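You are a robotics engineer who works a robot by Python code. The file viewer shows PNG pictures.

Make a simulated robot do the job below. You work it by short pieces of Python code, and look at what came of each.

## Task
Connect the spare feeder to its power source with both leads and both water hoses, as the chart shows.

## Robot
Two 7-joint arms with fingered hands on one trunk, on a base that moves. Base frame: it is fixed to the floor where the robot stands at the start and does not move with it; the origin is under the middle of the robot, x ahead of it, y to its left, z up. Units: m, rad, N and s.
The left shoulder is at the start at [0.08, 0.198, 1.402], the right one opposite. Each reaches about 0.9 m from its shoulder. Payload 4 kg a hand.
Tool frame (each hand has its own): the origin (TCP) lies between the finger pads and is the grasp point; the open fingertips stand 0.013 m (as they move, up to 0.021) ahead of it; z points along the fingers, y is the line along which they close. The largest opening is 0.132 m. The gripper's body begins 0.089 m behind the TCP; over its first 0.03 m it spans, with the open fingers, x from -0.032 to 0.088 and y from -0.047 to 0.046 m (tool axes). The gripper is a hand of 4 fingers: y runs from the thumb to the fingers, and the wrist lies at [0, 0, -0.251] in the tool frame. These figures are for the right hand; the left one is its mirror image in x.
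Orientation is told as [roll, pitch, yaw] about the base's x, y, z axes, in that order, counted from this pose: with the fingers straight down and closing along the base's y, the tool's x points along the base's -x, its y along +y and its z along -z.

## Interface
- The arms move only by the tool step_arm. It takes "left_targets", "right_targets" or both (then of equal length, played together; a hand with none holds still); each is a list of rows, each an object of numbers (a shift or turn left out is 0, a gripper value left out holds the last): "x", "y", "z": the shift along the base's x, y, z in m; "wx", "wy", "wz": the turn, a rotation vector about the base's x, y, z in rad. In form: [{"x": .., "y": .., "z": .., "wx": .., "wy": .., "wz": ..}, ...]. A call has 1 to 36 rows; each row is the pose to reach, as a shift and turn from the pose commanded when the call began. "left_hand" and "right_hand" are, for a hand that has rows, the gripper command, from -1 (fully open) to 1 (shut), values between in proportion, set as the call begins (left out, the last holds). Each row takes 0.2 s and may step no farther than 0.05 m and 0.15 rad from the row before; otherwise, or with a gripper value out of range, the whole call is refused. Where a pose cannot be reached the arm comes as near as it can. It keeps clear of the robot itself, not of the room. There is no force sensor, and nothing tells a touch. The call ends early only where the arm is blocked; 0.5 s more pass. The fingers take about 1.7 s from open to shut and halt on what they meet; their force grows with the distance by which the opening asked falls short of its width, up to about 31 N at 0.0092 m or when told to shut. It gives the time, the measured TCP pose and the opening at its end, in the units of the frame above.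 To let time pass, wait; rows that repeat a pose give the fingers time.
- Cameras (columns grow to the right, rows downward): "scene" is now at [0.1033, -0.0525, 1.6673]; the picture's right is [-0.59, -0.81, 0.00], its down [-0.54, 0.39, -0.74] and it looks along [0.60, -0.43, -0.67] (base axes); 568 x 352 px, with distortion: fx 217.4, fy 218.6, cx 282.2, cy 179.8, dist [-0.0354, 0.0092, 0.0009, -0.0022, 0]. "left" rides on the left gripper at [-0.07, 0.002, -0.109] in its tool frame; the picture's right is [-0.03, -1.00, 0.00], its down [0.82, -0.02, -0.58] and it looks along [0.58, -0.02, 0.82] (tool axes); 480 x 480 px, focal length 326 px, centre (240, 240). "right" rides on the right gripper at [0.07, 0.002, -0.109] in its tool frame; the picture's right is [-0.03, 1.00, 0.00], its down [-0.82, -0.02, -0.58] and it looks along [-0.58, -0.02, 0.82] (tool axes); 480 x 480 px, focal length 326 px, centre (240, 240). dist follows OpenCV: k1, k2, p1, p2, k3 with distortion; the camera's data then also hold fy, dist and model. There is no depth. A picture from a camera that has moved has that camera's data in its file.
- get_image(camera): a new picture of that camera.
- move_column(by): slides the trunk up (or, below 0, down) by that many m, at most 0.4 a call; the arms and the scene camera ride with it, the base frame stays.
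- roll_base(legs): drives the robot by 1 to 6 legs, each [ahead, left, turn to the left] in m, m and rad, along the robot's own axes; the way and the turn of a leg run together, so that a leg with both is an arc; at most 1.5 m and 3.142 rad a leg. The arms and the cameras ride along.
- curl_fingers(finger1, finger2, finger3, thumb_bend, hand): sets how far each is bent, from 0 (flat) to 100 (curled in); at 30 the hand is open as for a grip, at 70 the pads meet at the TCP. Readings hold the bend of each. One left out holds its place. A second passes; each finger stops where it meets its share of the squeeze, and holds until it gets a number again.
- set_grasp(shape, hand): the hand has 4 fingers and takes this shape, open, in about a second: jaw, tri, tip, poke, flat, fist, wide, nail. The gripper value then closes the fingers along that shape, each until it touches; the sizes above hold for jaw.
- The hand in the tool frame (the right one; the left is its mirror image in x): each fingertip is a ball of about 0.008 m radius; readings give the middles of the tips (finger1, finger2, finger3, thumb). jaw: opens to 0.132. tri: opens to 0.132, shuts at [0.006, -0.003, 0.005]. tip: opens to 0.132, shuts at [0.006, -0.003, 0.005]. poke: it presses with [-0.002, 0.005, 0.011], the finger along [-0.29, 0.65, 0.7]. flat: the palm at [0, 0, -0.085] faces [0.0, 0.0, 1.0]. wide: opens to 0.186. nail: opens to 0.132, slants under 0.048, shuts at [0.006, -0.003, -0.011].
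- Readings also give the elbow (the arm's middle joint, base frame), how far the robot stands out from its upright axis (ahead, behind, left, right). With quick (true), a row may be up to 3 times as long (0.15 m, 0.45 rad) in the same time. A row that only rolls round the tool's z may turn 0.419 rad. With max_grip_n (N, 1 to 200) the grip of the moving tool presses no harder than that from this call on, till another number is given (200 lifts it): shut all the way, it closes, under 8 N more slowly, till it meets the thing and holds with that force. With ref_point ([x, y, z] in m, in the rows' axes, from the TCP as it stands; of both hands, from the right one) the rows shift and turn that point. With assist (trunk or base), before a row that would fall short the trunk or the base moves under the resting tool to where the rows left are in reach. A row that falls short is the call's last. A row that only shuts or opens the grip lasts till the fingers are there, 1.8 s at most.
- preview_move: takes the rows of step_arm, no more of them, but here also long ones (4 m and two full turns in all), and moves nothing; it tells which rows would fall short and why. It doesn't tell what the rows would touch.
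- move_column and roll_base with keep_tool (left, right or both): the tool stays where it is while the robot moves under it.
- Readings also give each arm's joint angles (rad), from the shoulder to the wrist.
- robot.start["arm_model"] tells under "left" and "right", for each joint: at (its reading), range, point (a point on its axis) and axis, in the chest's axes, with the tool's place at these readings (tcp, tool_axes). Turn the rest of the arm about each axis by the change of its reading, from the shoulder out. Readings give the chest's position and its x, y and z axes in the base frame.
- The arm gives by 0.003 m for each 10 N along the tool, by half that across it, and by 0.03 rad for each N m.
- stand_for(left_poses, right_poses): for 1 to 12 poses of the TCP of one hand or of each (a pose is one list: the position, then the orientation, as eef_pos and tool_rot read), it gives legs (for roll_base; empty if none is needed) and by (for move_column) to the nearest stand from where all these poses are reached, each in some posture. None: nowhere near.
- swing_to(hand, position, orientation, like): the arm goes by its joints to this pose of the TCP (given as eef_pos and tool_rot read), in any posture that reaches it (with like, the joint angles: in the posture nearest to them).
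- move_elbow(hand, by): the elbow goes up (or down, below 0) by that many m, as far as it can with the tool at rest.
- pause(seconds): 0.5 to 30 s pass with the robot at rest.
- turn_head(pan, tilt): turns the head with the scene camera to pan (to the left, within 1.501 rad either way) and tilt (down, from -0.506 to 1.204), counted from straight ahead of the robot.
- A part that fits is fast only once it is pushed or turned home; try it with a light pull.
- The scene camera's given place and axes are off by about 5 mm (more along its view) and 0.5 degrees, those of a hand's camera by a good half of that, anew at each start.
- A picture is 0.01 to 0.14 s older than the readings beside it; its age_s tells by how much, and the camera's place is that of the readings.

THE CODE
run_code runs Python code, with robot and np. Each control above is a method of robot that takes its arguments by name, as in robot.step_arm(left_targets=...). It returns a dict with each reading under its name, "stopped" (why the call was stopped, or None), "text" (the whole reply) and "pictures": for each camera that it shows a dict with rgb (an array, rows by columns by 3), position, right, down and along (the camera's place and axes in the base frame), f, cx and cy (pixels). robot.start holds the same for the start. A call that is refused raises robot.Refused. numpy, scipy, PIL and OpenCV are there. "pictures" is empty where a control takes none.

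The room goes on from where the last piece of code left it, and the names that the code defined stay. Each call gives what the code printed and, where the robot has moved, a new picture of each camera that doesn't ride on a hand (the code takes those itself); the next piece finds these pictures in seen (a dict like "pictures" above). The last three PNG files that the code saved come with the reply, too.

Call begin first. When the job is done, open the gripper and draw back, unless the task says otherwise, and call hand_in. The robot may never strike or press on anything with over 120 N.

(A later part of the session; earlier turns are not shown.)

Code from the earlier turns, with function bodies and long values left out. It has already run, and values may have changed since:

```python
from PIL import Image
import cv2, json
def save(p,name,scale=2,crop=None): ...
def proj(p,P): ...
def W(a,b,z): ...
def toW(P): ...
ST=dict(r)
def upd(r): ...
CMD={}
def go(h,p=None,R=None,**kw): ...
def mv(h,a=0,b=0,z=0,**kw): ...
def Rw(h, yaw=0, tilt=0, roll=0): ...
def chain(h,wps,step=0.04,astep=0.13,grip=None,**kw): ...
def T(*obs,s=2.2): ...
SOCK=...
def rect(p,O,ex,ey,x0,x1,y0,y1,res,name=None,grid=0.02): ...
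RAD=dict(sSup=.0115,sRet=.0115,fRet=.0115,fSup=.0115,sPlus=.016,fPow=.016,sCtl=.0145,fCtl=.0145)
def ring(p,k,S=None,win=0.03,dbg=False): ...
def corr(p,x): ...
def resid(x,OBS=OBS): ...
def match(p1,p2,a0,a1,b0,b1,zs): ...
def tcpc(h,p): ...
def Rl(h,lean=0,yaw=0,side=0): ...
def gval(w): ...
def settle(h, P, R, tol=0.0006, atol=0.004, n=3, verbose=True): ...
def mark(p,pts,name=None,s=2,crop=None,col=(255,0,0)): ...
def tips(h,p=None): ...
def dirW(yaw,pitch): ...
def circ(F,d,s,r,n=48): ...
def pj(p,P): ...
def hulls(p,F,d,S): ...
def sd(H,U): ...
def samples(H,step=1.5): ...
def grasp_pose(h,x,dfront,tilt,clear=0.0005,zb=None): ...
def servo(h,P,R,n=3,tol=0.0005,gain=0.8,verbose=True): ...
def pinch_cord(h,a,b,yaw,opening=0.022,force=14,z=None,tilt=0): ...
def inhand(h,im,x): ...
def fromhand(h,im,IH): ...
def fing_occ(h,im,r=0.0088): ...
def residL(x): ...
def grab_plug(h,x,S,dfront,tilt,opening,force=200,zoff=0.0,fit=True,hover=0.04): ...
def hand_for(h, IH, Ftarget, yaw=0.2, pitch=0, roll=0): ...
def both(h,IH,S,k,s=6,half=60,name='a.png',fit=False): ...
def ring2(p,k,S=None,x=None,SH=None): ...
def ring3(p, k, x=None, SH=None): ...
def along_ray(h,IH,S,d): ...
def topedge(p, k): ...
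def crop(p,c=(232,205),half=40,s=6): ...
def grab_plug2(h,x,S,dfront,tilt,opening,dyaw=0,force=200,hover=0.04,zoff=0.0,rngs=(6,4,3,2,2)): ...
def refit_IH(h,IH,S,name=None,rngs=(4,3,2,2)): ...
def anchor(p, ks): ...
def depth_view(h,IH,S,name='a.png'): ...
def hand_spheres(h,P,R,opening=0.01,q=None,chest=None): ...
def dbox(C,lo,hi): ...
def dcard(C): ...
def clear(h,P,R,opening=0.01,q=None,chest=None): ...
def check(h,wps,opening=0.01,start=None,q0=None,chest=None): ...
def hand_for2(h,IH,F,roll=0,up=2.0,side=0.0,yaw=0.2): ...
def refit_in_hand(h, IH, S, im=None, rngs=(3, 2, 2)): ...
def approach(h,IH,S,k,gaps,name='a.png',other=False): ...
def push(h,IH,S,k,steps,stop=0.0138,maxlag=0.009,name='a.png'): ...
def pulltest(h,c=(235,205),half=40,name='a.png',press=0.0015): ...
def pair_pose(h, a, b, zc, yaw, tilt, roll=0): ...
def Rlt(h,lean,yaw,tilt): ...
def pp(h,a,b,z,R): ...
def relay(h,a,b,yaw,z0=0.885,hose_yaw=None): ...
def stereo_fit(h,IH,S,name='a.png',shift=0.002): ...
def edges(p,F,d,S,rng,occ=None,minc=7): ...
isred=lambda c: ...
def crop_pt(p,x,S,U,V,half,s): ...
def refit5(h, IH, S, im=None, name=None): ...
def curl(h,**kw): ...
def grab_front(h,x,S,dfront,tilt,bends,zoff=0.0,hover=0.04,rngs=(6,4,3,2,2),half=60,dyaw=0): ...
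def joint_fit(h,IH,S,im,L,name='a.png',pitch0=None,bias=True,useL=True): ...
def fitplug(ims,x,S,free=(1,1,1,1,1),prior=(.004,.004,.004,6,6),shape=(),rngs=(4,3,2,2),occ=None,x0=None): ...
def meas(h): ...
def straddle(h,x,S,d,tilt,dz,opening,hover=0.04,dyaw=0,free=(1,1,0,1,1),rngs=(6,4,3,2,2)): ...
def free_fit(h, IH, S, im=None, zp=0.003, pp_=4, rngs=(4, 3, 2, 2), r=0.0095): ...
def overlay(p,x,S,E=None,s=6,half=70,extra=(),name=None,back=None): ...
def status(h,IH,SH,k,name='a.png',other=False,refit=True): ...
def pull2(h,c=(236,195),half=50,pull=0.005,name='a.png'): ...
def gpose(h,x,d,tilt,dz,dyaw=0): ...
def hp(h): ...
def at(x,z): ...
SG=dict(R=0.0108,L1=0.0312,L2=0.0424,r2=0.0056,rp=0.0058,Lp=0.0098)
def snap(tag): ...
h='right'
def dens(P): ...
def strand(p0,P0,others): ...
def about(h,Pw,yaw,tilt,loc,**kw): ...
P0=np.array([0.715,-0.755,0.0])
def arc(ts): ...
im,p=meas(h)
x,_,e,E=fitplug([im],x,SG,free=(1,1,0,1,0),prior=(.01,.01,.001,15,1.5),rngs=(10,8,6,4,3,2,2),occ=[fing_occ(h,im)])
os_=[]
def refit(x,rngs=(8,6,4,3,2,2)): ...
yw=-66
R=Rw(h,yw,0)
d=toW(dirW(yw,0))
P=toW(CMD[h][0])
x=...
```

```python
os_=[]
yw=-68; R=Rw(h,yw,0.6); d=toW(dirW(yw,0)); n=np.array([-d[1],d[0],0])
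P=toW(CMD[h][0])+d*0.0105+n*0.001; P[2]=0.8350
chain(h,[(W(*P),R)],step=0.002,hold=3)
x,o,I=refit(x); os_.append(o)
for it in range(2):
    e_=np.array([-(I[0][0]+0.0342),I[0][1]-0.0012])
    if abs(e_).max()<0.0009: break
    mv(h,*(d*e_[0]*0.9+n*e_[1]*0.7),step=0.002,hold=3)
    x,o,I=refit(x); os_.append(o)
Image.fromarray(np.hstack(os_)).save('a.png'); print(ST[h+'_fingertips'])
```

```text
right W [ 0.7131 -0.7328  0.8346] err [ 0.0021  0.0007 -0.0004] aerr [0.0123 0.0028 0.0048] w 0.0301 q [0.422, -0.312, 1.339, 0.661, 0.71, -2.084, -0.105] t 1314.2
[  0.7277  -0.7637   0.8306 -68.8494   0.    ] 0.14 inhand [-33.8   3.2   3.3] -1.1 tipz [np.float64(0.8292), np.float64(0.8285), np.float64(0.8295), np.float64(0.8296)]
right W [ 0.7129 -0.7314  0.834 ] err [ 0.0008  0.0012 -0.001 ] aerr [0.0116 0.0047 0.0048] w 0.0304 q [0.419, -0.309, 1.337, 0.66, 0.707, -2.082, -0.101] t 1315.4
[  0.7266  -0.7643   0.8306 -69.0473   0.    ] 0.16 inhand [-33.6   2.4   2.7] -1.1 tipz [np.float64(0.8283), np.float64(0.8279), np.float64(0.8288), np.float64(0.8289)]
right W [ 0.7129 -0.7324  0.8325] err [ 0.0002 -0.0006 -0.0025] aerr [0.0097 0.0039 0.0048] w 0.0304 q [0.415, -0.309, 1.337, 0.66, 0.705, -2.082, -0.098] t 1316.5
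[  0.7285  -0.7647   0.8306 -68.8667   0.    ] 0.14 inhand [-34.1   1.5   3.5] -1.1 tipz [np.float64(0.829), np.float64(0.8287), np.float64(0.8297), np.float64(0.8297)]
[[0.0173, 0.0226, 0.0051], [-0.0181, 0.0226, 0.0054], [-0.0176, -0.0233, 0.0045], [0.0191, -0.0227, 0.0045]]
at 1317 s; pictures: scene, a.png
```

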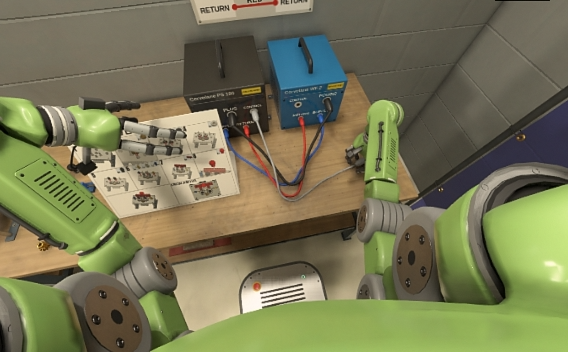

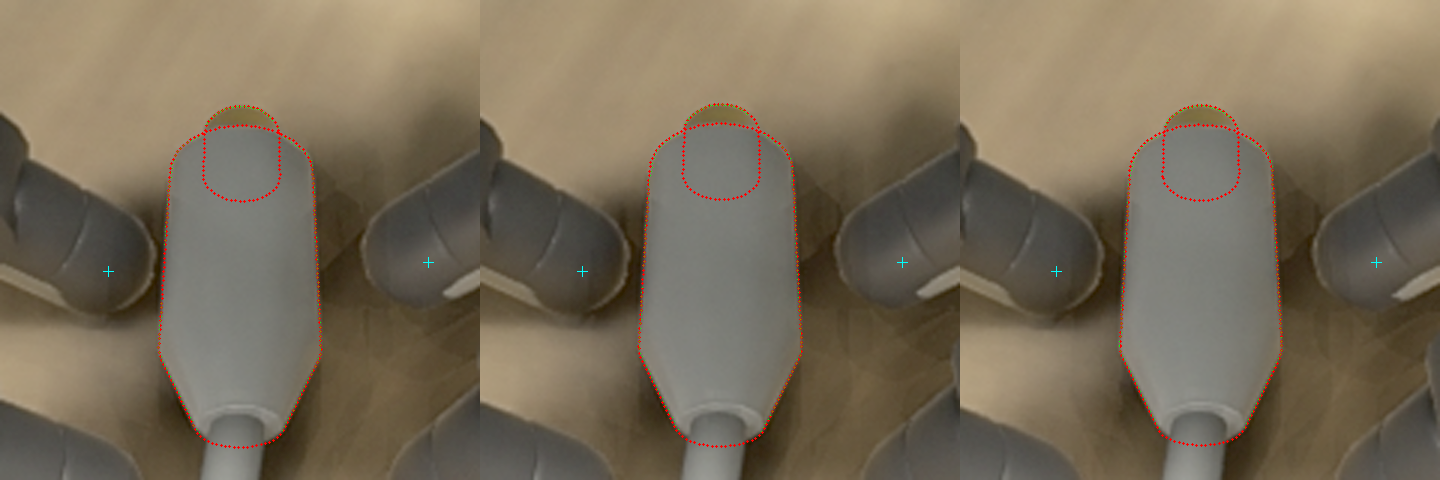

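```python
mv(h,z=-0.0007,hold=1,quiet=True)
go(h,grip=1,hold=4,max_grip_n=200); print(ST[h+'_fingertips'])
IH=(np.array([-0.034,0.001,0.003]),np.array([-0.9998,0,-0.01])); os_=[]
IH,o=free_fit(h,IH,SG); os_.append(cv2.resize(o,(600,600)))
mv(h,z=0.012,step=0.004,hold=2,quiet=True); print(ST[h+'_fingertips'])
IH,o=free_fit(h,IH,SG); os_.append(cv2.resize(o,(600,600)))
mv(h,z=0.03,step=0.008,hold=4,quiet=True); print(ST[h+'_fingertips'])
IH,o=free_fit(h,IH,SG); os_.append(cv2.resize(o,(600,600)))
Image.fromarray(np.hstack(os_)).save('a.png')
```

```text
right W [ 0.7146 -0.7313  0.834 ] err [ 0.0019  0.0005 -0.0003] aerr [0.0092 0.0026 0.0008] w 0.0062 q [0.414, -0.309, 1.337, 0.658, 0.707, -2.08, -0.094] t 1319.6
[[0.0177, 0.0104, 0.0047], [-0.0172, 0.0157, 0.0042], [-0.0176, -0.0143, 0.0042], [0.0195, -0.0091, 0.0048]]
 in-hand [-35.2   1.2   3.6] [-0.7 -0.4] res 0.1
[[0.0177, 0.0104, 0.0047], [-0.0172, 0.0157, 0.0042], [-0.0176, -0.0143, 0.0042], [0.0195, -0.0091, 0.0048]]
 in-hand [-35.6   1.3   4. ] [-0.6 -1.3] res 0.13
[[0.0177, 0.0104, 0.0047], [-0.0172, 0.0157, 0.0042], [-0.0176, -0.0143, 0.0042], [0.0195, -0.0091, 0.0048]]
 in-hand [-37.5   1.3   5.7] [-1.1 -0.9] res 0.18
at 1323 s; pictures: scene, a.png
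```

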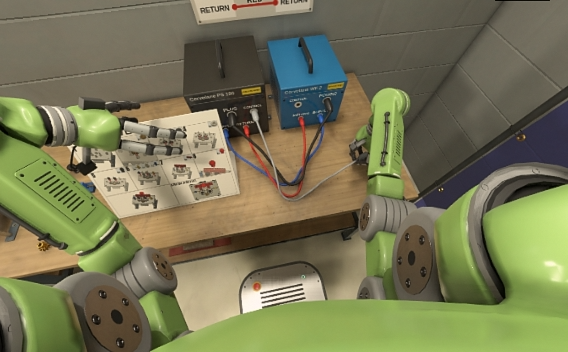

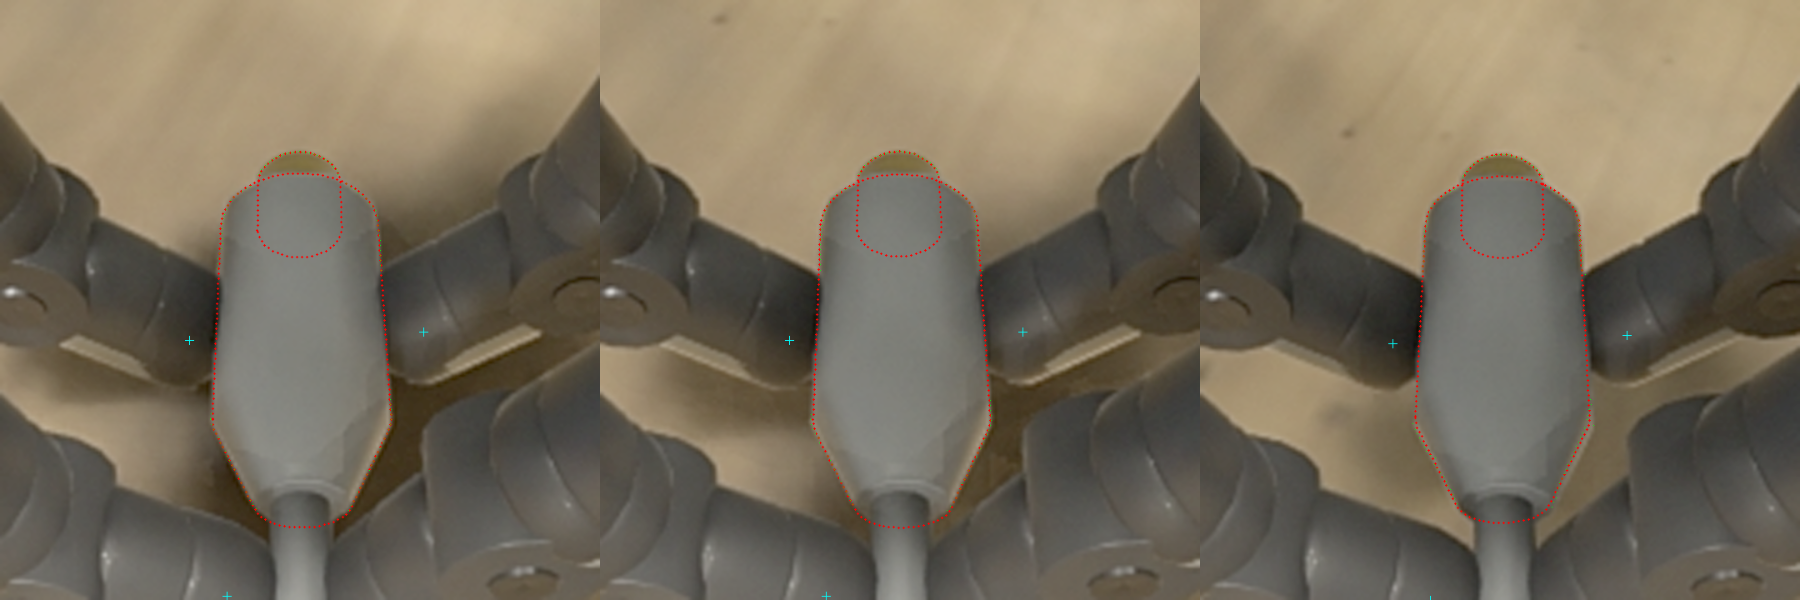

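```python
IH=(np.array([-0.0350,0.00125,0.0036]),np.array([-0.9998,-0.011,-0.012])); IH=(IH[0],IH[1]/np.linalg.norm(IH[1]))
k='fCtl'; FREE=['fCtl']; Sk=SOCK[k]
ref_in=hp(h)
for roll in (0,3,-3):
    T=hand_for2(h,IH,Sk+[-0.03,0,0.001],roll=roll,up=3); T2=hand_for2(h,IH,Sk+[0.008,0,0.0],roll=roll,up=3)
    wps=[(W(0.74,-0.71,0.95),Rw(h,-45,2)),(W(0.80,-0.62,1.01),Rw(h,-10,3)),(W(0.845,-0.55,0.985),T[1]),T,T2]
    print(roll,toW(T[0]),check(h,wps,0.02))
```

```text
0 [ 0.34 -0.26  1.57  0.6   0.9  -2.41 -0.21] ik 0.0000 {}
1 [ 0.12  0.    1.52  0.48  1.04 -2.57 -0.48] ik 0.0000 {}
2 [-0.02  0.23  1.24  0.47  0.95 -2.45 -0.61] ik 0.0000 {}
3 [-0.03  0.36  1.04  0.48  0.85 -2.31 -0.71] ik 0.0000 {'fdr': (0.036, 'finger')}
4 [-0.03  0.59  0.8   0.41  0.78 -2.2  -0.78] ik 0.0000 {'src': (0.053, 'finger'), 'fdr': (-0.002, 'finger')}
0 [ 0.8715 -0.5471  0.9543] False
0 [ 0.34 -0.26  1.57  0.6   0.9  -2.41 -0.21] ik 0.0000 {}
1 [ 0.12  0.    1.52  0.48  1.04 -2.57 -0.48] ik 0.0000 {}
2 [ 0.    0.23  1.25  0.46  1.   -2.44 -0.62] ik 0.0000 {}
3 [-0.    0.35  1.04  0.47  0.9  -2.3  -0.72] ik 0.0000 {'fdr': (0.036, 'finger')}
4 [-0.    0.59  0.81  0.4   0.83 -2.2  -0.79] ik 0.0000 {'src': (0.055, 'finger'), 'fdr': (-0.002, 'finger')}
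3 [ 0.8715 -0.5472  0.9542] False
0 [ 0.34 -0.26  1.57  0.6   0.9  -2.41 -0.21] ik 0.0000 {}
1 [ 0.12  0.    1.52  0.48  1.04 -2.57 -0.48] ik 0.0000 {}
2 [-0.05  0.23  1.24  0.48  0.9  -2.46 -0.6 ] ik 0.0000 {}
3 [-0.05  0.36  1.03  0.48  0.8  -2.32 -0.7 ] ik 0.0000 {'fdr': (0.036, 'finger')}
4 [-0.05  0.59  0.8   0.41  0.73 -2.21 -0.77] ik 0.0000 {'src': (0.05, 'finger'), 'fdr': (-0.002, 'finger')}
-3 [ 0.8715 -0.547   0.9544] False
at 1323 s; pictures: none, as the robot has not moved
```

```python
T=hand_for2(h,IH,Sk+[-0.03,0,0.001],roll=1.5,up=3)
wps=[(W(0.73,-0.72,0.93),Rw(h,-55,1)),(W(0.76,-0.68,0.98),Rw(h,-35,2))]
chain(h,wps,step=0.012,astep=0.06,hold=2); print(ST[h+'_fingertips'])
o1=crop(hp(h),(236,220),90,3)
wps=[(W(0.80,-0.62,1.0),Rw(h,-12,3)),(W(0.835,-0.555,0.985),T[1])]
chain(h,wps,step=0.012,astep=0.06,hold=3); print(ST[h+'_fingertips'])
im=hp(h); o2=crop(im,(236,220),90,3)
Image.fromarray(np.hstack([crop(ref_in,(236,220),90,3),o1,o2])).save('a.png'); save(im,'b.png',2)
I2,o=free_fit(h,IH,SG,im=im)
```

```text
right W [ 0.762  -0.6805  0.9793] err [ 0.002  -0.0005 -0.0007] aerr [0.0043 0.0079 0.0078] w 0.0062 q [0.258, -0.168, 1.613, 0.508, 0.97, -2.496, -0.25] t 1325.4
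[[0.0177, 0.0104, 0.0047], [-0.0172, 0.0157, 0.0042], [-0.0176, -0.0143, 0.0042], [0.0195, -0.0091, 0.0048]]
right W [ 0.8358 -0.5534  0.9849] err [ 0.0008  0.0016 -0.0001] aerr [-0.0007  0.0046  0.0025] w 0.0062 q [-0.003, 0.161, 1.33, 0.454, 0.977, -2.454, -0.627] t 1328.9
[[0.0177, 0.0104, 0.0047], [-0.0172, 0.0157, 0.0042], [-0.0176, -0.0143, 0.0042], [0.0195, -0.0091, 0.0048]]
 in-hand [-35.4   1.4   3.6] [-0.6  0.9] res 0.25
at 1329 s; pictures: scene, a.png, b.png
```

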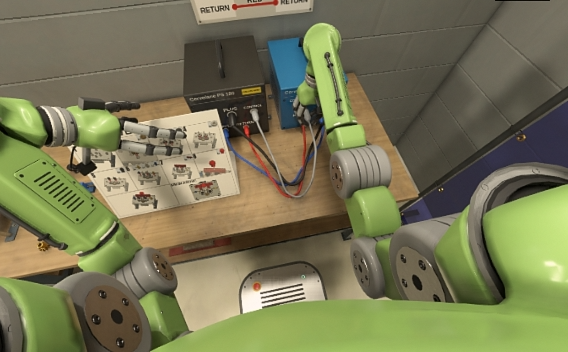

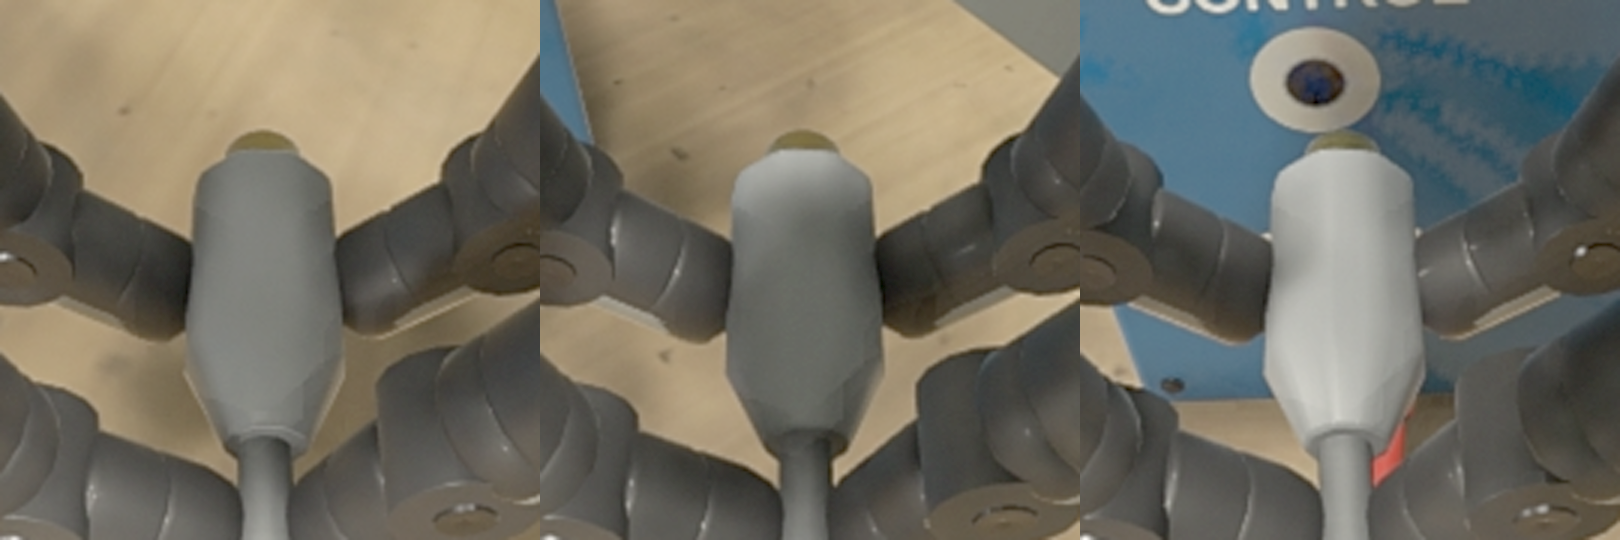

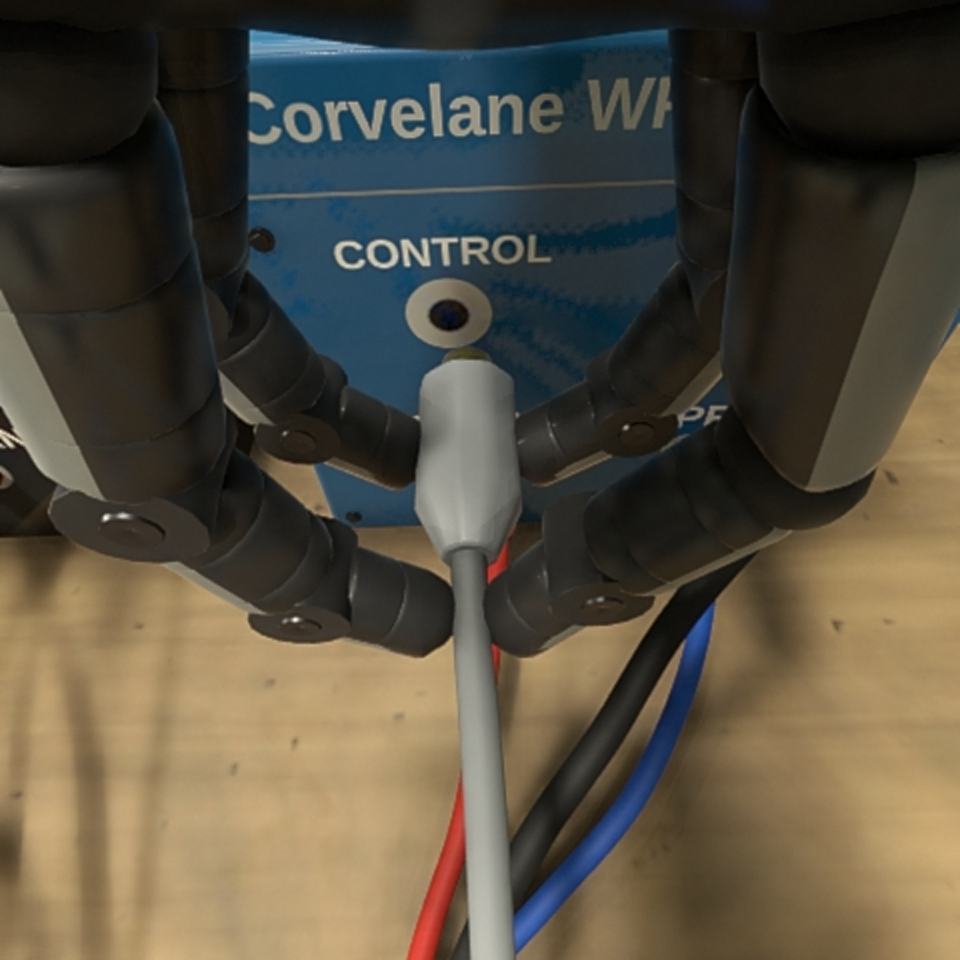

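```python
IH=(np.array([-0.0352,0.0013,0.0036]),np.array([-0.9999,-0.011,-0.005])); IH=(IH[0],IH[1]/np.linalg.norm(IH[1]))
T=hand_for2(h,IH,Sk+[-0.03,0,0.001],roll=1.5,up=2.5)
chain(h,[T],step=0.008,hold=3)
off=approach(h,IH,SG,k,[0.010,0.005,0.002])
```

```text
right W [ 0.8736 -0.547   0.9526] err [ 0.0022  0.0002 -0.0017] aerr [0.0022 0.0079 0.0026] w 0.0062 q [-0.017, 0.354, 1.061, 0.438, 0.862, -2.292, -0.73] t 1331.0
 ring (array([ 0. , -0.1,  1.1]), 14.01, 81) camshift [-1.6  0.1  0.2]
 TIP-HOLE mm [-19.   -0.4  -1.4] yaw,pitch [0.4 2. ] tips [ 10.4  15.7 -14.3  -9.1] cmd-meas [-1.2  0.6  2.4]
 ring (array([-0. ,  0.2, -0.5]), 14.02, 69) camshift [-1.3 -0.3  1.6]
 TIP-HOLE mm [-9.7  0.2 -0. ] yaw,pitch [0.4 2. ] tips [ 10.4  15.7 -14.3  -9.1] cmd-meas [-1.5  0.4  2.3]
 ring (array([-0. ,  0.3,  0.5]), 14.0, 63) camshift [-1.4 -0.4  0.8]
 TIP-HOLE mm [-4.4 -0.2  0. ] yaw,pitch [0.2 2.1] tips [ 10.4  15.7 -14.3  -9.1] cmd-meas [-2.1  0.4  2.3]
 ring (array([ 0. , -0.5,  1.1]), 14.05, 60) camshift [-1.   0.5 -0.1]
 TIP-HOLE mm [-2.4  0.6  0.4] yaw,pitch [0.3 2.1] tips [ 10.4  15.7 -14.3  -9.1] cmd-meas [-1.7 -0.1  2. ]
at 1334 s; pictures: scene, a.png
```

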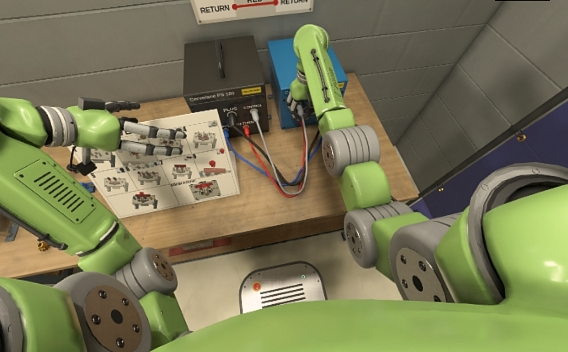

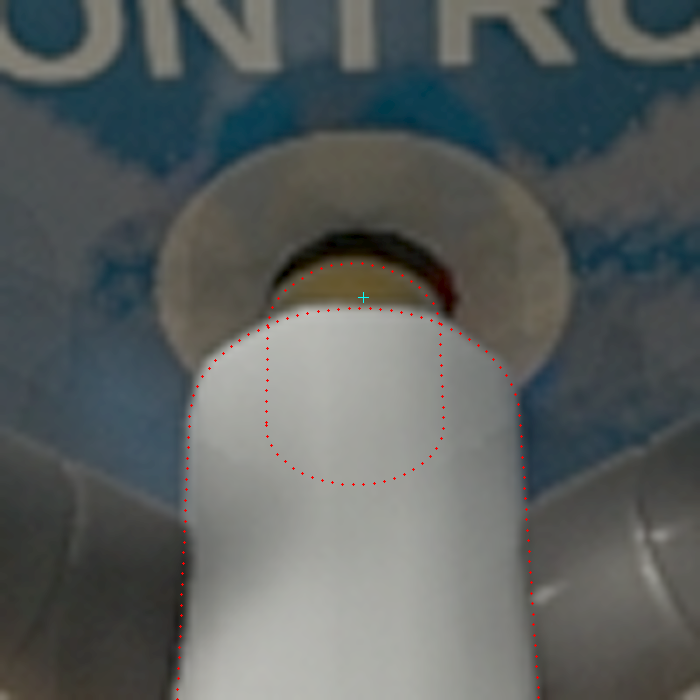

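```python
for it in range(3):
    if abs(off[1])<0.0004 and abs(off[2])<0.0005: break
    mv(h,b=-off[1]*0.8,z=-off[2]*0.7,hold=3,quiet=True); off=status(h,IH,SG,k,name=None)
off=push(h,IH,SG,k,[0.002]*3,stop=0.0092,maxlag=0.004)
```

```text
ring (array([ 0. , -0.6,  2.5]), 13.86, 61) camshift [-2.4  0.5 -0.3]
 TIP-HOLE mm [-3.1 -0.4  0.1] yaw,pitch [0.3 2.1] tips [ 10.4  15.7 -14.3  -9.1] cmd-meas [-1.   0.3  2. ]
 ring (array([0. , 1.5, 0.1]), 13.99, 58) camshift [-1.4 -1.6  1.3]
 TIP-HOLE mm [-0.3  0.1  0.4] yaw,pitch [0.3 1.9] tips [ 10.4  15.7 -14.3  -9.1] cmd-meas [-1.8 -0.2  1.5]
  lag -2.8 aerr [2.2 7.9 2.6]
 ring (array([-0. , -0.4,  1.6]), 13.91, 56) camshift [-2.   0.3  0.2]
 TIP-HOLE mm [ 0.6 -0.8  0.4] yaw,pitch [0.3 2.1] tips [ 10.4  15.7 -14.3  -9.1] cmd-meas [-0.7  0.7  1.7]
  lag -3.2 aerr [2.2 7.9 2.6]
 ring (array([0. , 1.3, 2.3]), 13.82, 57) camshift [-2.5 -1.4  0.1]
 TIP-HOLE mm [ 2.2 -0.1 -0.5] yaw,pitch [0.3 2. ] tips [ 10.4  15.7 -14.3  -9.1] cmd-meas [-0.3  0.1  2.5]
  lag -1.7 aerr [-0.9 10.9  3.5]
at 1338 s; pictures: scene, a.png
```

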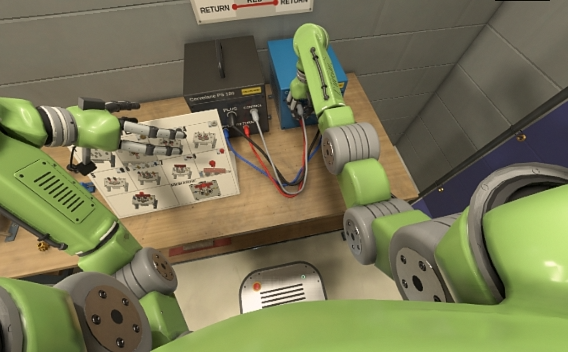

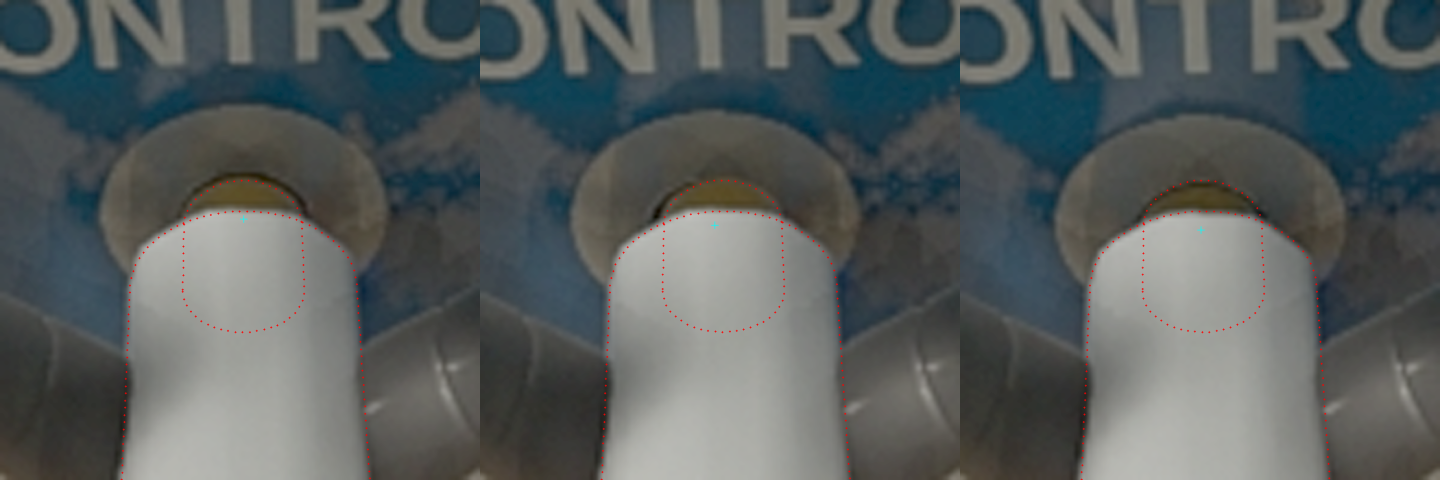

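```python
off=push(h,IH,SG,k,[0.002,0.002,0.002,0.002,0.002,0.002],stop=0.0092,maxlag=0.005)
```

```text
ring (array([ 0. , -0.4,  0.6]), 14.08, 57) camshift [-0.8  0.4  0.2]
 TIP-HOLE mm [ 3.3 -0.1 -0.6] yaw,pitch [0.4 1.8] tips [ 10.4  15.7 -14.3  -9.1] cmd-meas [0.6 0.2 2.5]
  lag 0.2 aerr [-0.9  8.9  3.5]
 ring (array([ 0. , -0.6,  1.6]), 14.03, 57) camshift [-1.1  0.5 -0.6]
 TIP-HOLE mm [ 4.9 -0.4 -0.6] yaw,pitch [0.4 1.8] tips [ 10.4  15.7 -13.4  -9.1] cmd-meas [1.  0.5 2.5]
  lag 0.1 aerr [-0.9 10.9  5.5]
 ring (array([0. , 1.4, 0.8]), 14.0, 56) camshift [-1.3 -1.4  0.5]
 TIP-HOLE mm [ 6.  -0.4 -0.7] yaw,pitch [0.3 1.9] tips [ 10.4  15.7 -13.4  -9.1] cmd-meas [1.9 0.3 2.6]
  lag 0.3 aerr [-0.9 10.9  5.5]
 ring (array([-0. , -0.2,  1.4]), 13.92, 55) camshift [-1.8  0.1  0.4]
 TIP-HOLE mm [ 6.6 -0.4 -0.7] yaw,pitch [0.4 1.8] tips [ 10.4  15.7 -13.4  -9.1] cmd-meas [3.3 0.4 2.6]
  lag 2.4 aerr [-0.9 12.9  4.5]
 ring None camshift [0. 0. 0.]
 TIP-HOLE mm [12.5  0.7 -1.2] yaw,pitch [0.4 1.8] tips [ 10.4  15.7 -13.4  -9.1] cmd-meas [-0.6 -0.7  3.1]
  lag 0.1 aerr [ 0.1 10.9  3.5]
at 1344 s; pictures: scene, a.png
```

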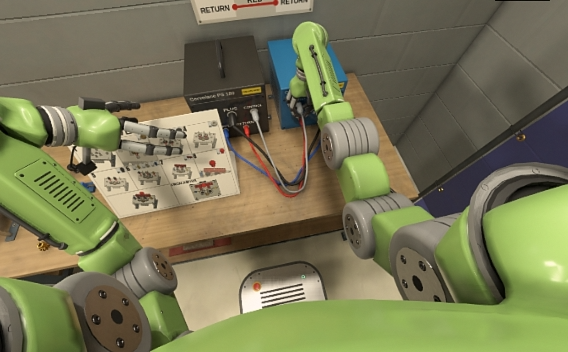

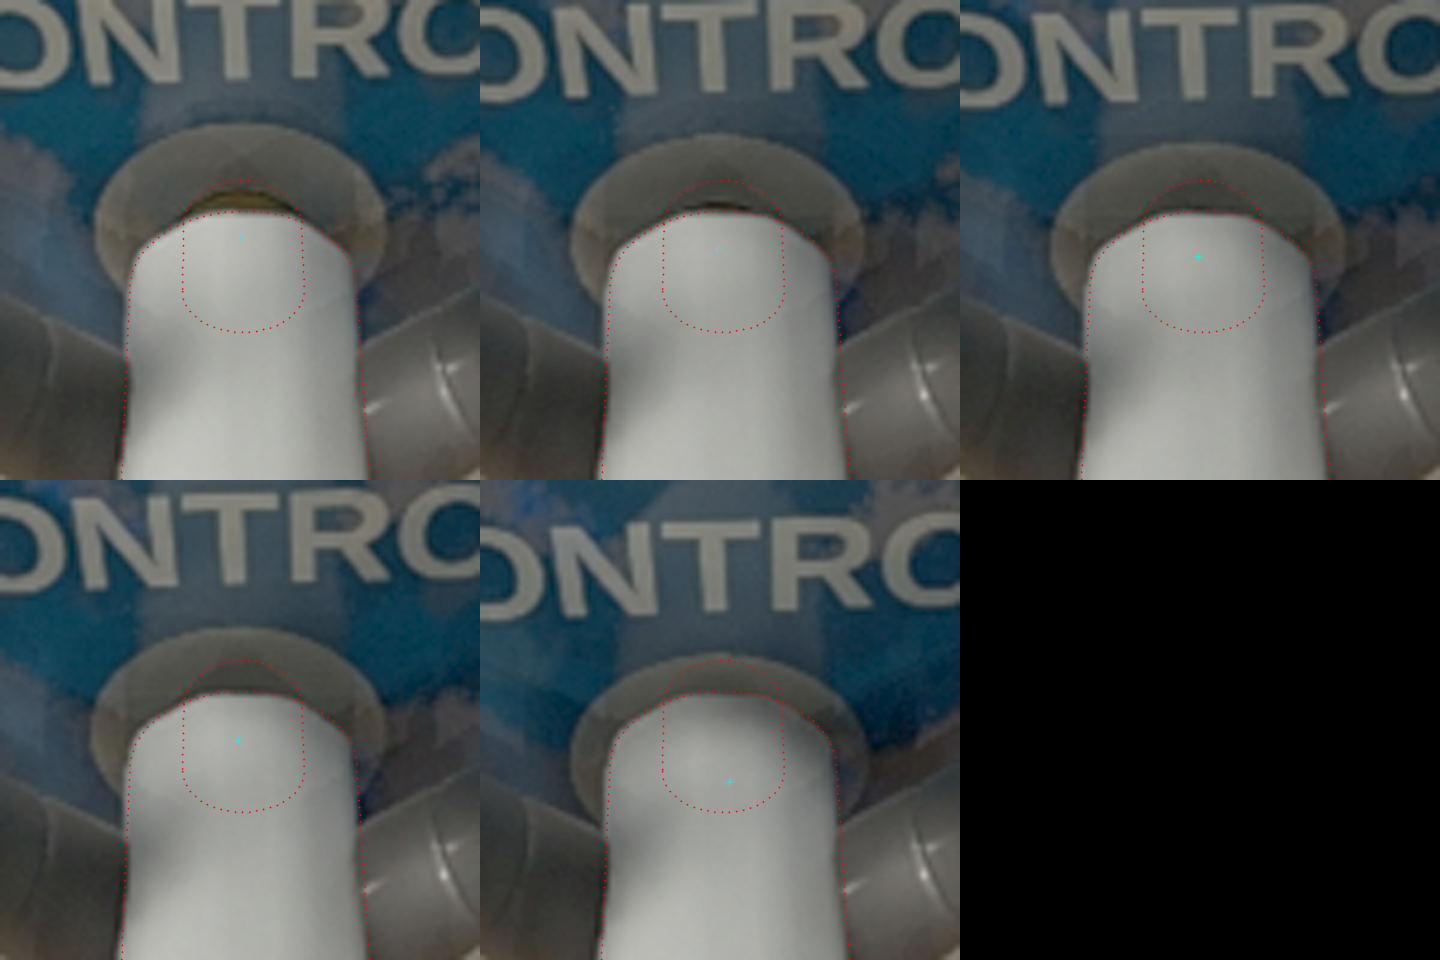

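```python
o=[snap('now')]
mv(h,a=0.002,step=0.001,hold=2,quiet=True); o.append(snap('+2'))
mv(h,a=0.002,step=0.001,hold=2,quiet=True); o.append(snap('+4'))
mv(h,a=-0.005,step=0.001,hold=2,quiet=True); o.append(snap('-1'))
mv(h,a=-0.003,step=0.001,hold=3,quiet=True); o.append(snap('-4'))
mv(h,a=0.007,step=0.001,hold=3,quiet=True); o.append(snap('+3'))
Image.fromarray(np.vstack([np.hstack(o[:3]),np.hstack(o[3:])])).save('a.png'); print(ST[h+'_fingertips'])
```

```text
now A 0.9037 lag -0.3
+2 A 0.9034 lag 2.1
+4 A 0.9036 lag 3.9
-1 A 0.9030 lag -0.5
-4 A 0.9028 lag -3.3
+3 A 0.9046 lag 1.9
[[0.0177, 0.0104, 0.0047], [-0.0172, 0.0157, 0.0042], [-0.0179, -0.0134, 0.0031], [0.0187, -0.008, 0.0062]]
at 1351 s; pictures: scene, a.png
```

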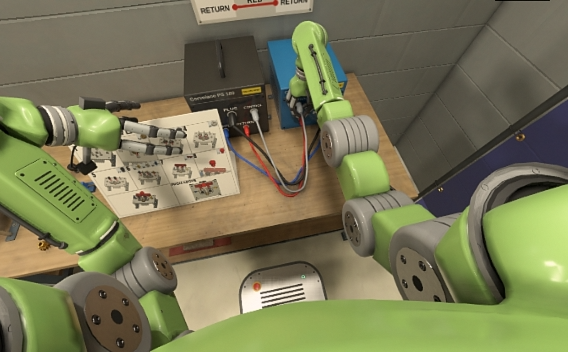

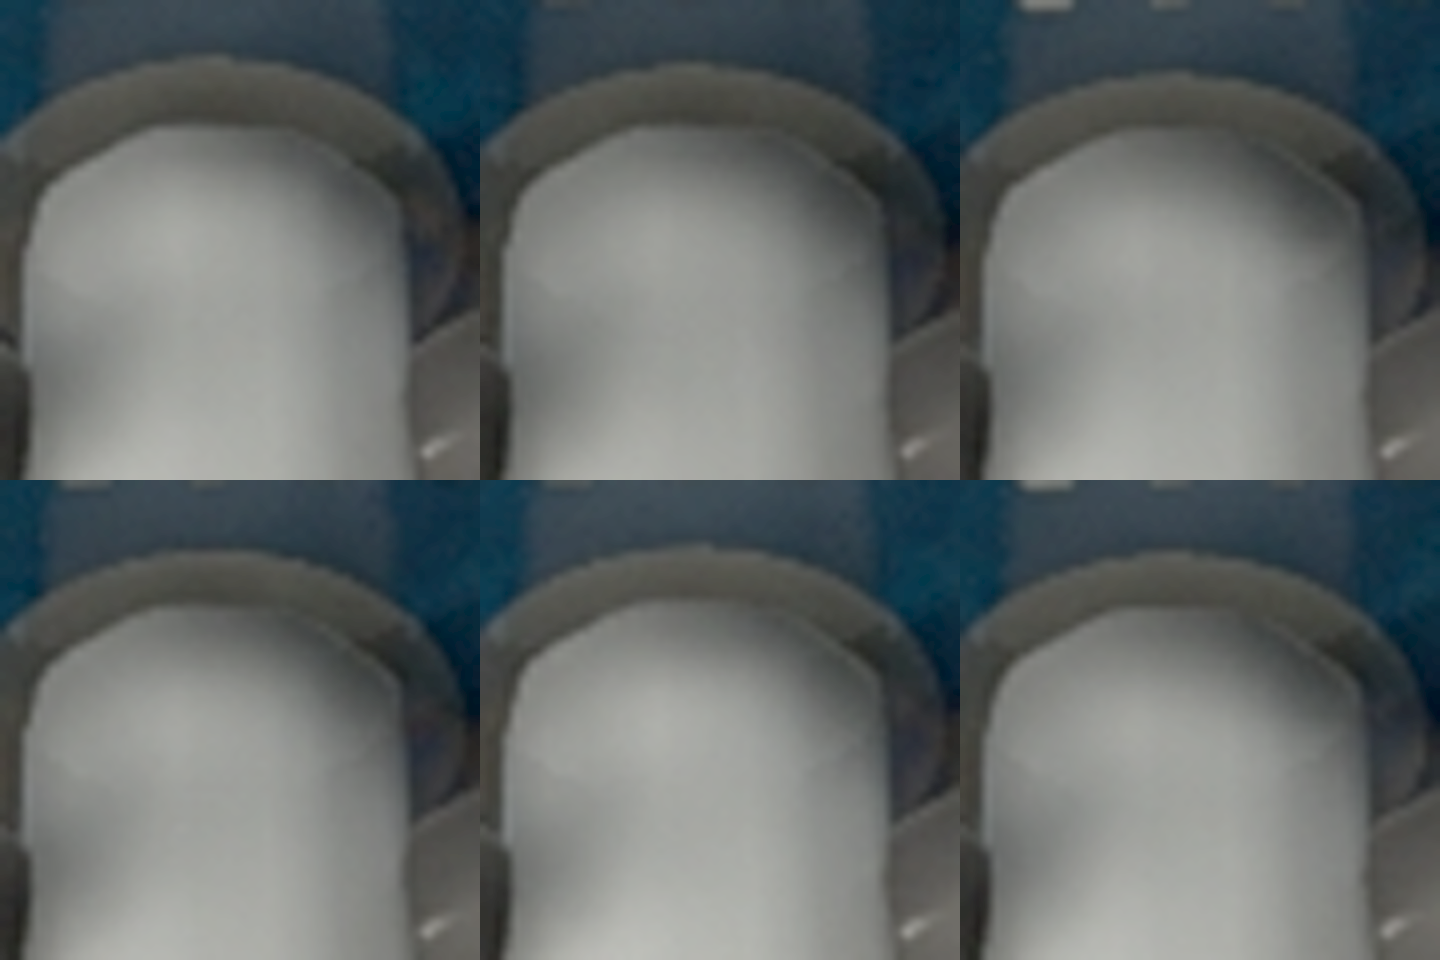

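```python
print(RAD)
def margin(im,c0=228,c1=244):
    g=im['rgb'][160:200,c0:c1].astype(float); rb=(g[...,0]-g[...,2]).mean(1); y=g.mean((1,2))
    def edge(s,lo,hi):
        d=np.diff(s)[lo:hi]; i=d.argmax(); w=np.clip(d[max(i-2,0):i+3],0,None); return lo+(np.arange(max(i-2,0),max(i-2,0)+len(w))@w)/w.sum()
    e1=edge(rb,3,20); e2=edge(y,int(e1)+3,35); return round(e1,2),round(e2,2),round(e2-e1,2)
o=[]
for tag,da in [('+3',0),('+5',0.002),('+7',0.002)]:
    if da: mv(h,a=da,step=0.001,hold=3,quiet=True)
    o.append(snap(tag)); print(margin(hp(h)),ST[h+'_fingertips'])
Image.fromarray(np.hstack(o)).save('a.png')
```

```text
{'sSup': 0.01157, 'sRet': 0.01157, 'fRet': 0.01154, 'fSup': 0.01146, 'sPlus': 0.0167, 'fPow': 0.0167, 'sCtl': 0.0142, 'fCtl': 0.0142}
+3 A 0.9046 lag 1.9
(np.float64(13.37), np.float64(20.46), np.float64(7.09)) [[0.0177, 0.0104, 0.0047], [-0.0172, 0.0157, 0.0042], [-0.0179, -0.0134, 0.0031], [0.0187, -0.008, 0.0062]]
+5 A 0.9047 lag 3.8
(np.float64(13.9), np.float64(20.54), np.float64(6.64)) [[0.0177, 0.0104, 0.0047], [-0.0172, 0.0157, 0.0042], [-0.0179, -0.0134, 0.0031], [0.0187, -0.008, 0.0062]]
+7 A 0.9049 lag 5.6
(np.float64(14.21), np.float64(29.95), np.float64(15.75)) [[0.0177, 0.0104, 0.0047], [-0.0172, 0.0157, 0.0042], [-0.0179, -0.0134, 0.0031], [0.0187, -0.008, 0.0062]]
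at 1354 s; pictures: scene, a.png
```

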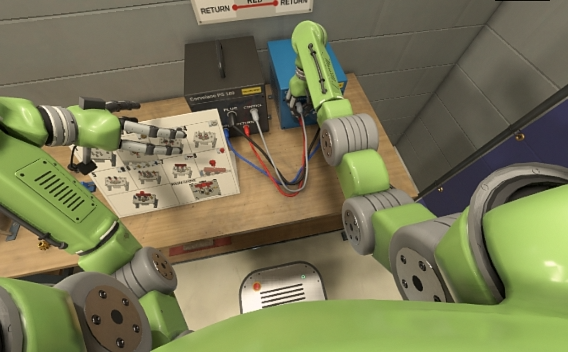

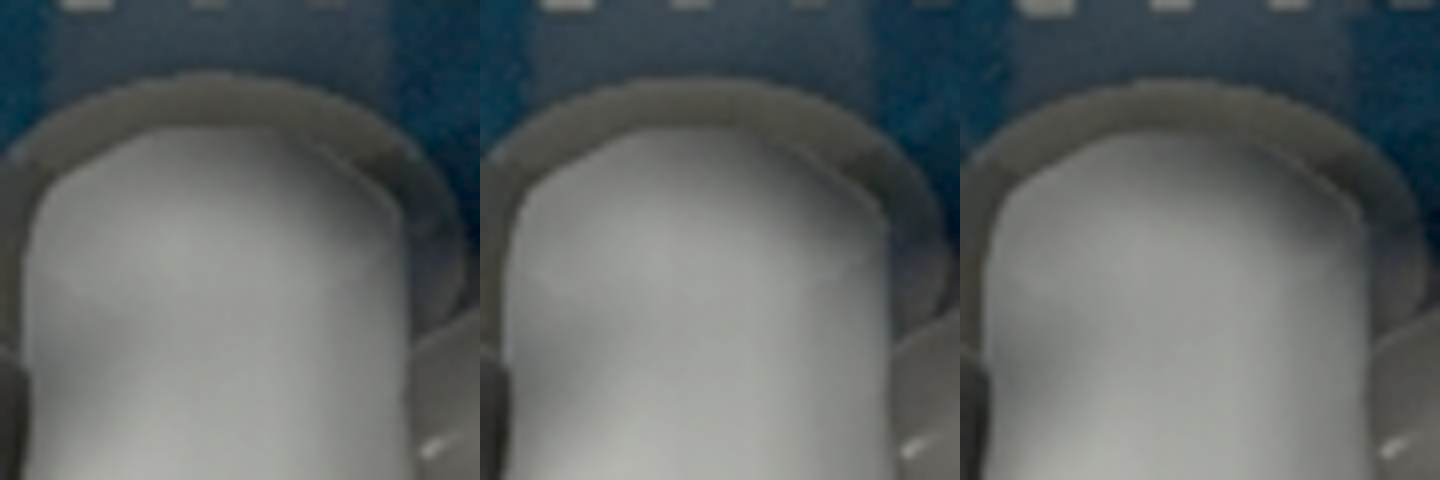

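```python
mv(h,a=-0.005,step=0.001,hold=2,quiet=True); o=[snap('eased')]; print(margin(hp(h)))
go(h,grip=gval(0.034),hold=6,quiet=True); o.append(snap('open')); imO=hp(h)
R=CMD[h][1]; P=CMD[h][0]
chain(h,[(P-R[:,2]*0.012+W(-0.005,0,0),R),(P-R[:,2]*0.04+W(-0.014,0,0),R)],step=0.006,hold=2)
im=hp(h); save(im,'b.png',2); Image.fromarray(np.hstack(o)).save('a.png'); save(imO,'c.png',2)
```

```text
eased A 0.9043 lag 1.2
(np.float64(13.81), np.float64(20.31), np.float64(6.5))
open A 0.9073 lag -1.8
right W [ 0.8908 -0.548   0.995 ] err [ 0.0008  0.0004 -0.0002] aerr [0.0011 0.0089 0.0026] w 0.0356 q [-0.014, 0.499, 1.054, 0.328, 0.895, -2.339, -0.7] t 1359.9
at 1360 s; pictures: scene, b.png, a.png, c.png
```

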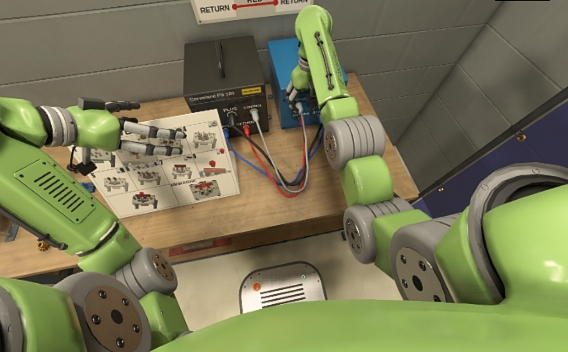

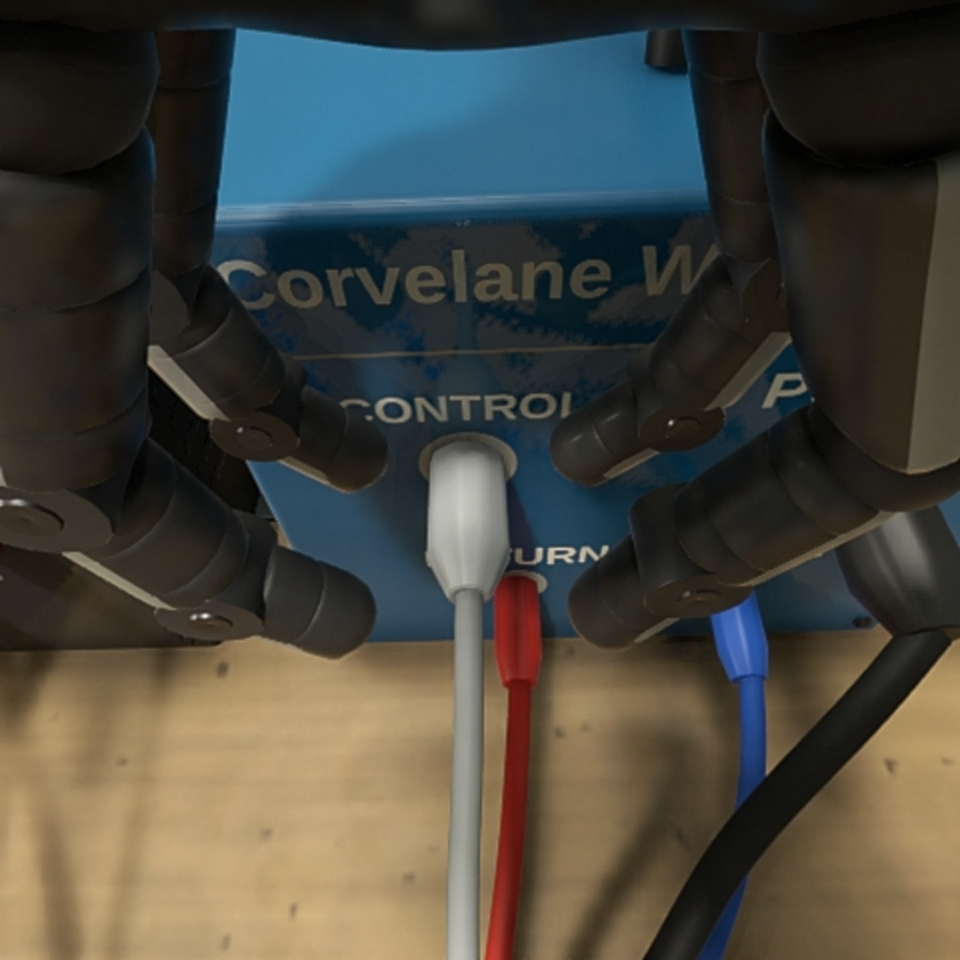

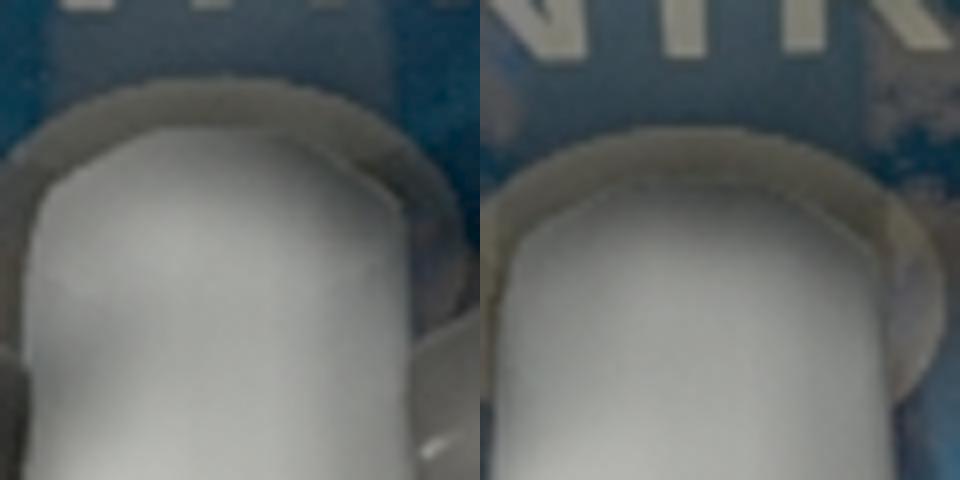

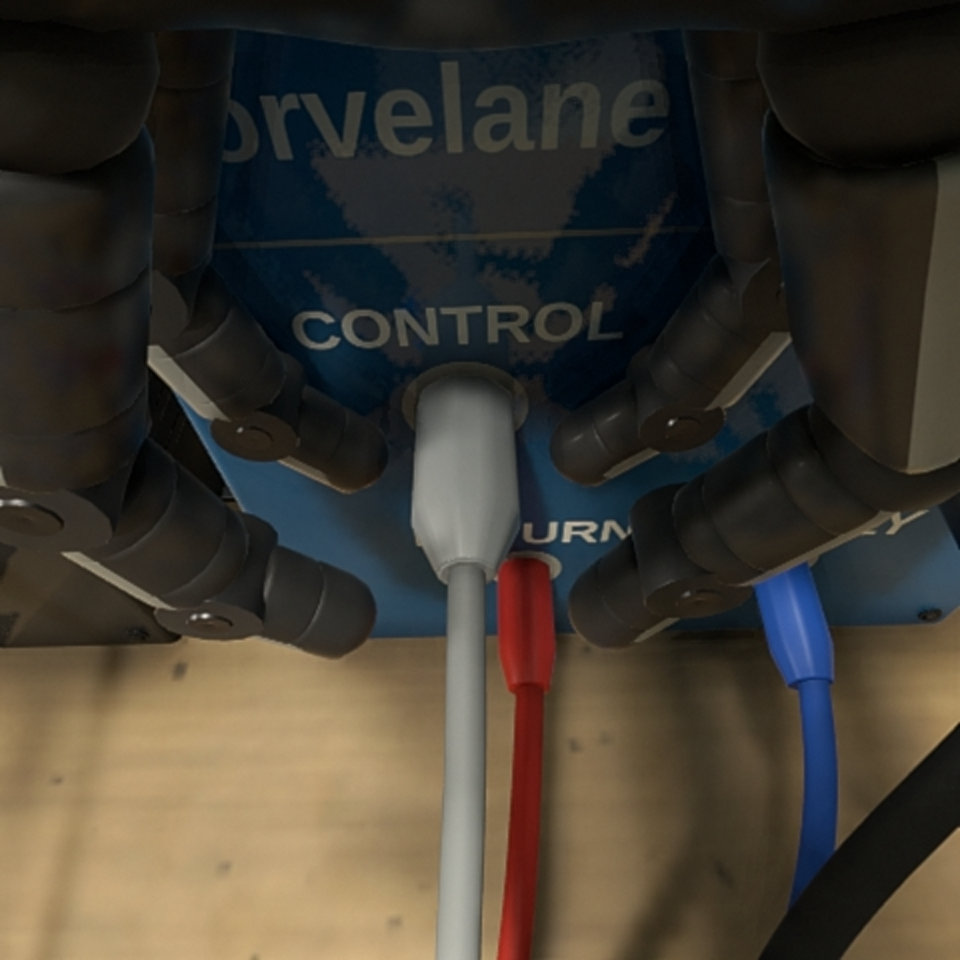

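```python
imF=im; Rf=CMD[h][1]; Pf=toW(CMD[h][0]); relF=Pf-SOCK['fCtl']
Ps=SOCK['sCtl']+relF
wps=[(W(0.865,-0.545,1.01),Rf),(W(0.865,Ps[1],1.01),Rf),(W(*Ps),Rf)]
ok=check(h,wps,0.034); print(ok)
if ok:
    chain(h,wps,step=0.015,hold=3)
    imS=hp(h); save(imS,'b.png',2)
    def cc(im,k): 
        c=np.round(proj(im,W(*SOCK[k]))).astype(int); return crop(im,(c[0],c[1]+20),50,7)
    Image.fromarray(np.hstack([cc(imF,'fCtl'),cc(imS,'sCtl')])).save('a.png')
```

```text
0 [-0.02  0.37  1.24  0.33  0.96 -2.42 -0.63] ik 0.0000 {'fdr': (0.03, 'finger')}
1 [-0.31  0.53  1.1   0.25  0.87 -2.32 -0.41] ik 0.0000 {'card': (0.044, 'finger'), 'src': (0.041, 'finger'), 'fdr': (0.042, 'finger')}
2 [-0.3   0.66  0.91  0.26  0.81 -2.23 -0.49] ik 0.0000 {'card': (0.051, 'finger'), 'src': (0.017, 'finger'), 'fdr': (0.039, 'finger')}
True
right W [ 0.8913 -0.3846  0.9953] err [ 0.002  -0.0004 -0.0003] aerr [0.0011 0.0099 0.0026] w 0.0356 q [-0.302, 0.663, 0.923, 0.229, 0.803, -2.217, -0.497] t 1364.4
at 1364 s; pictures: scene, b.png, a.png
```

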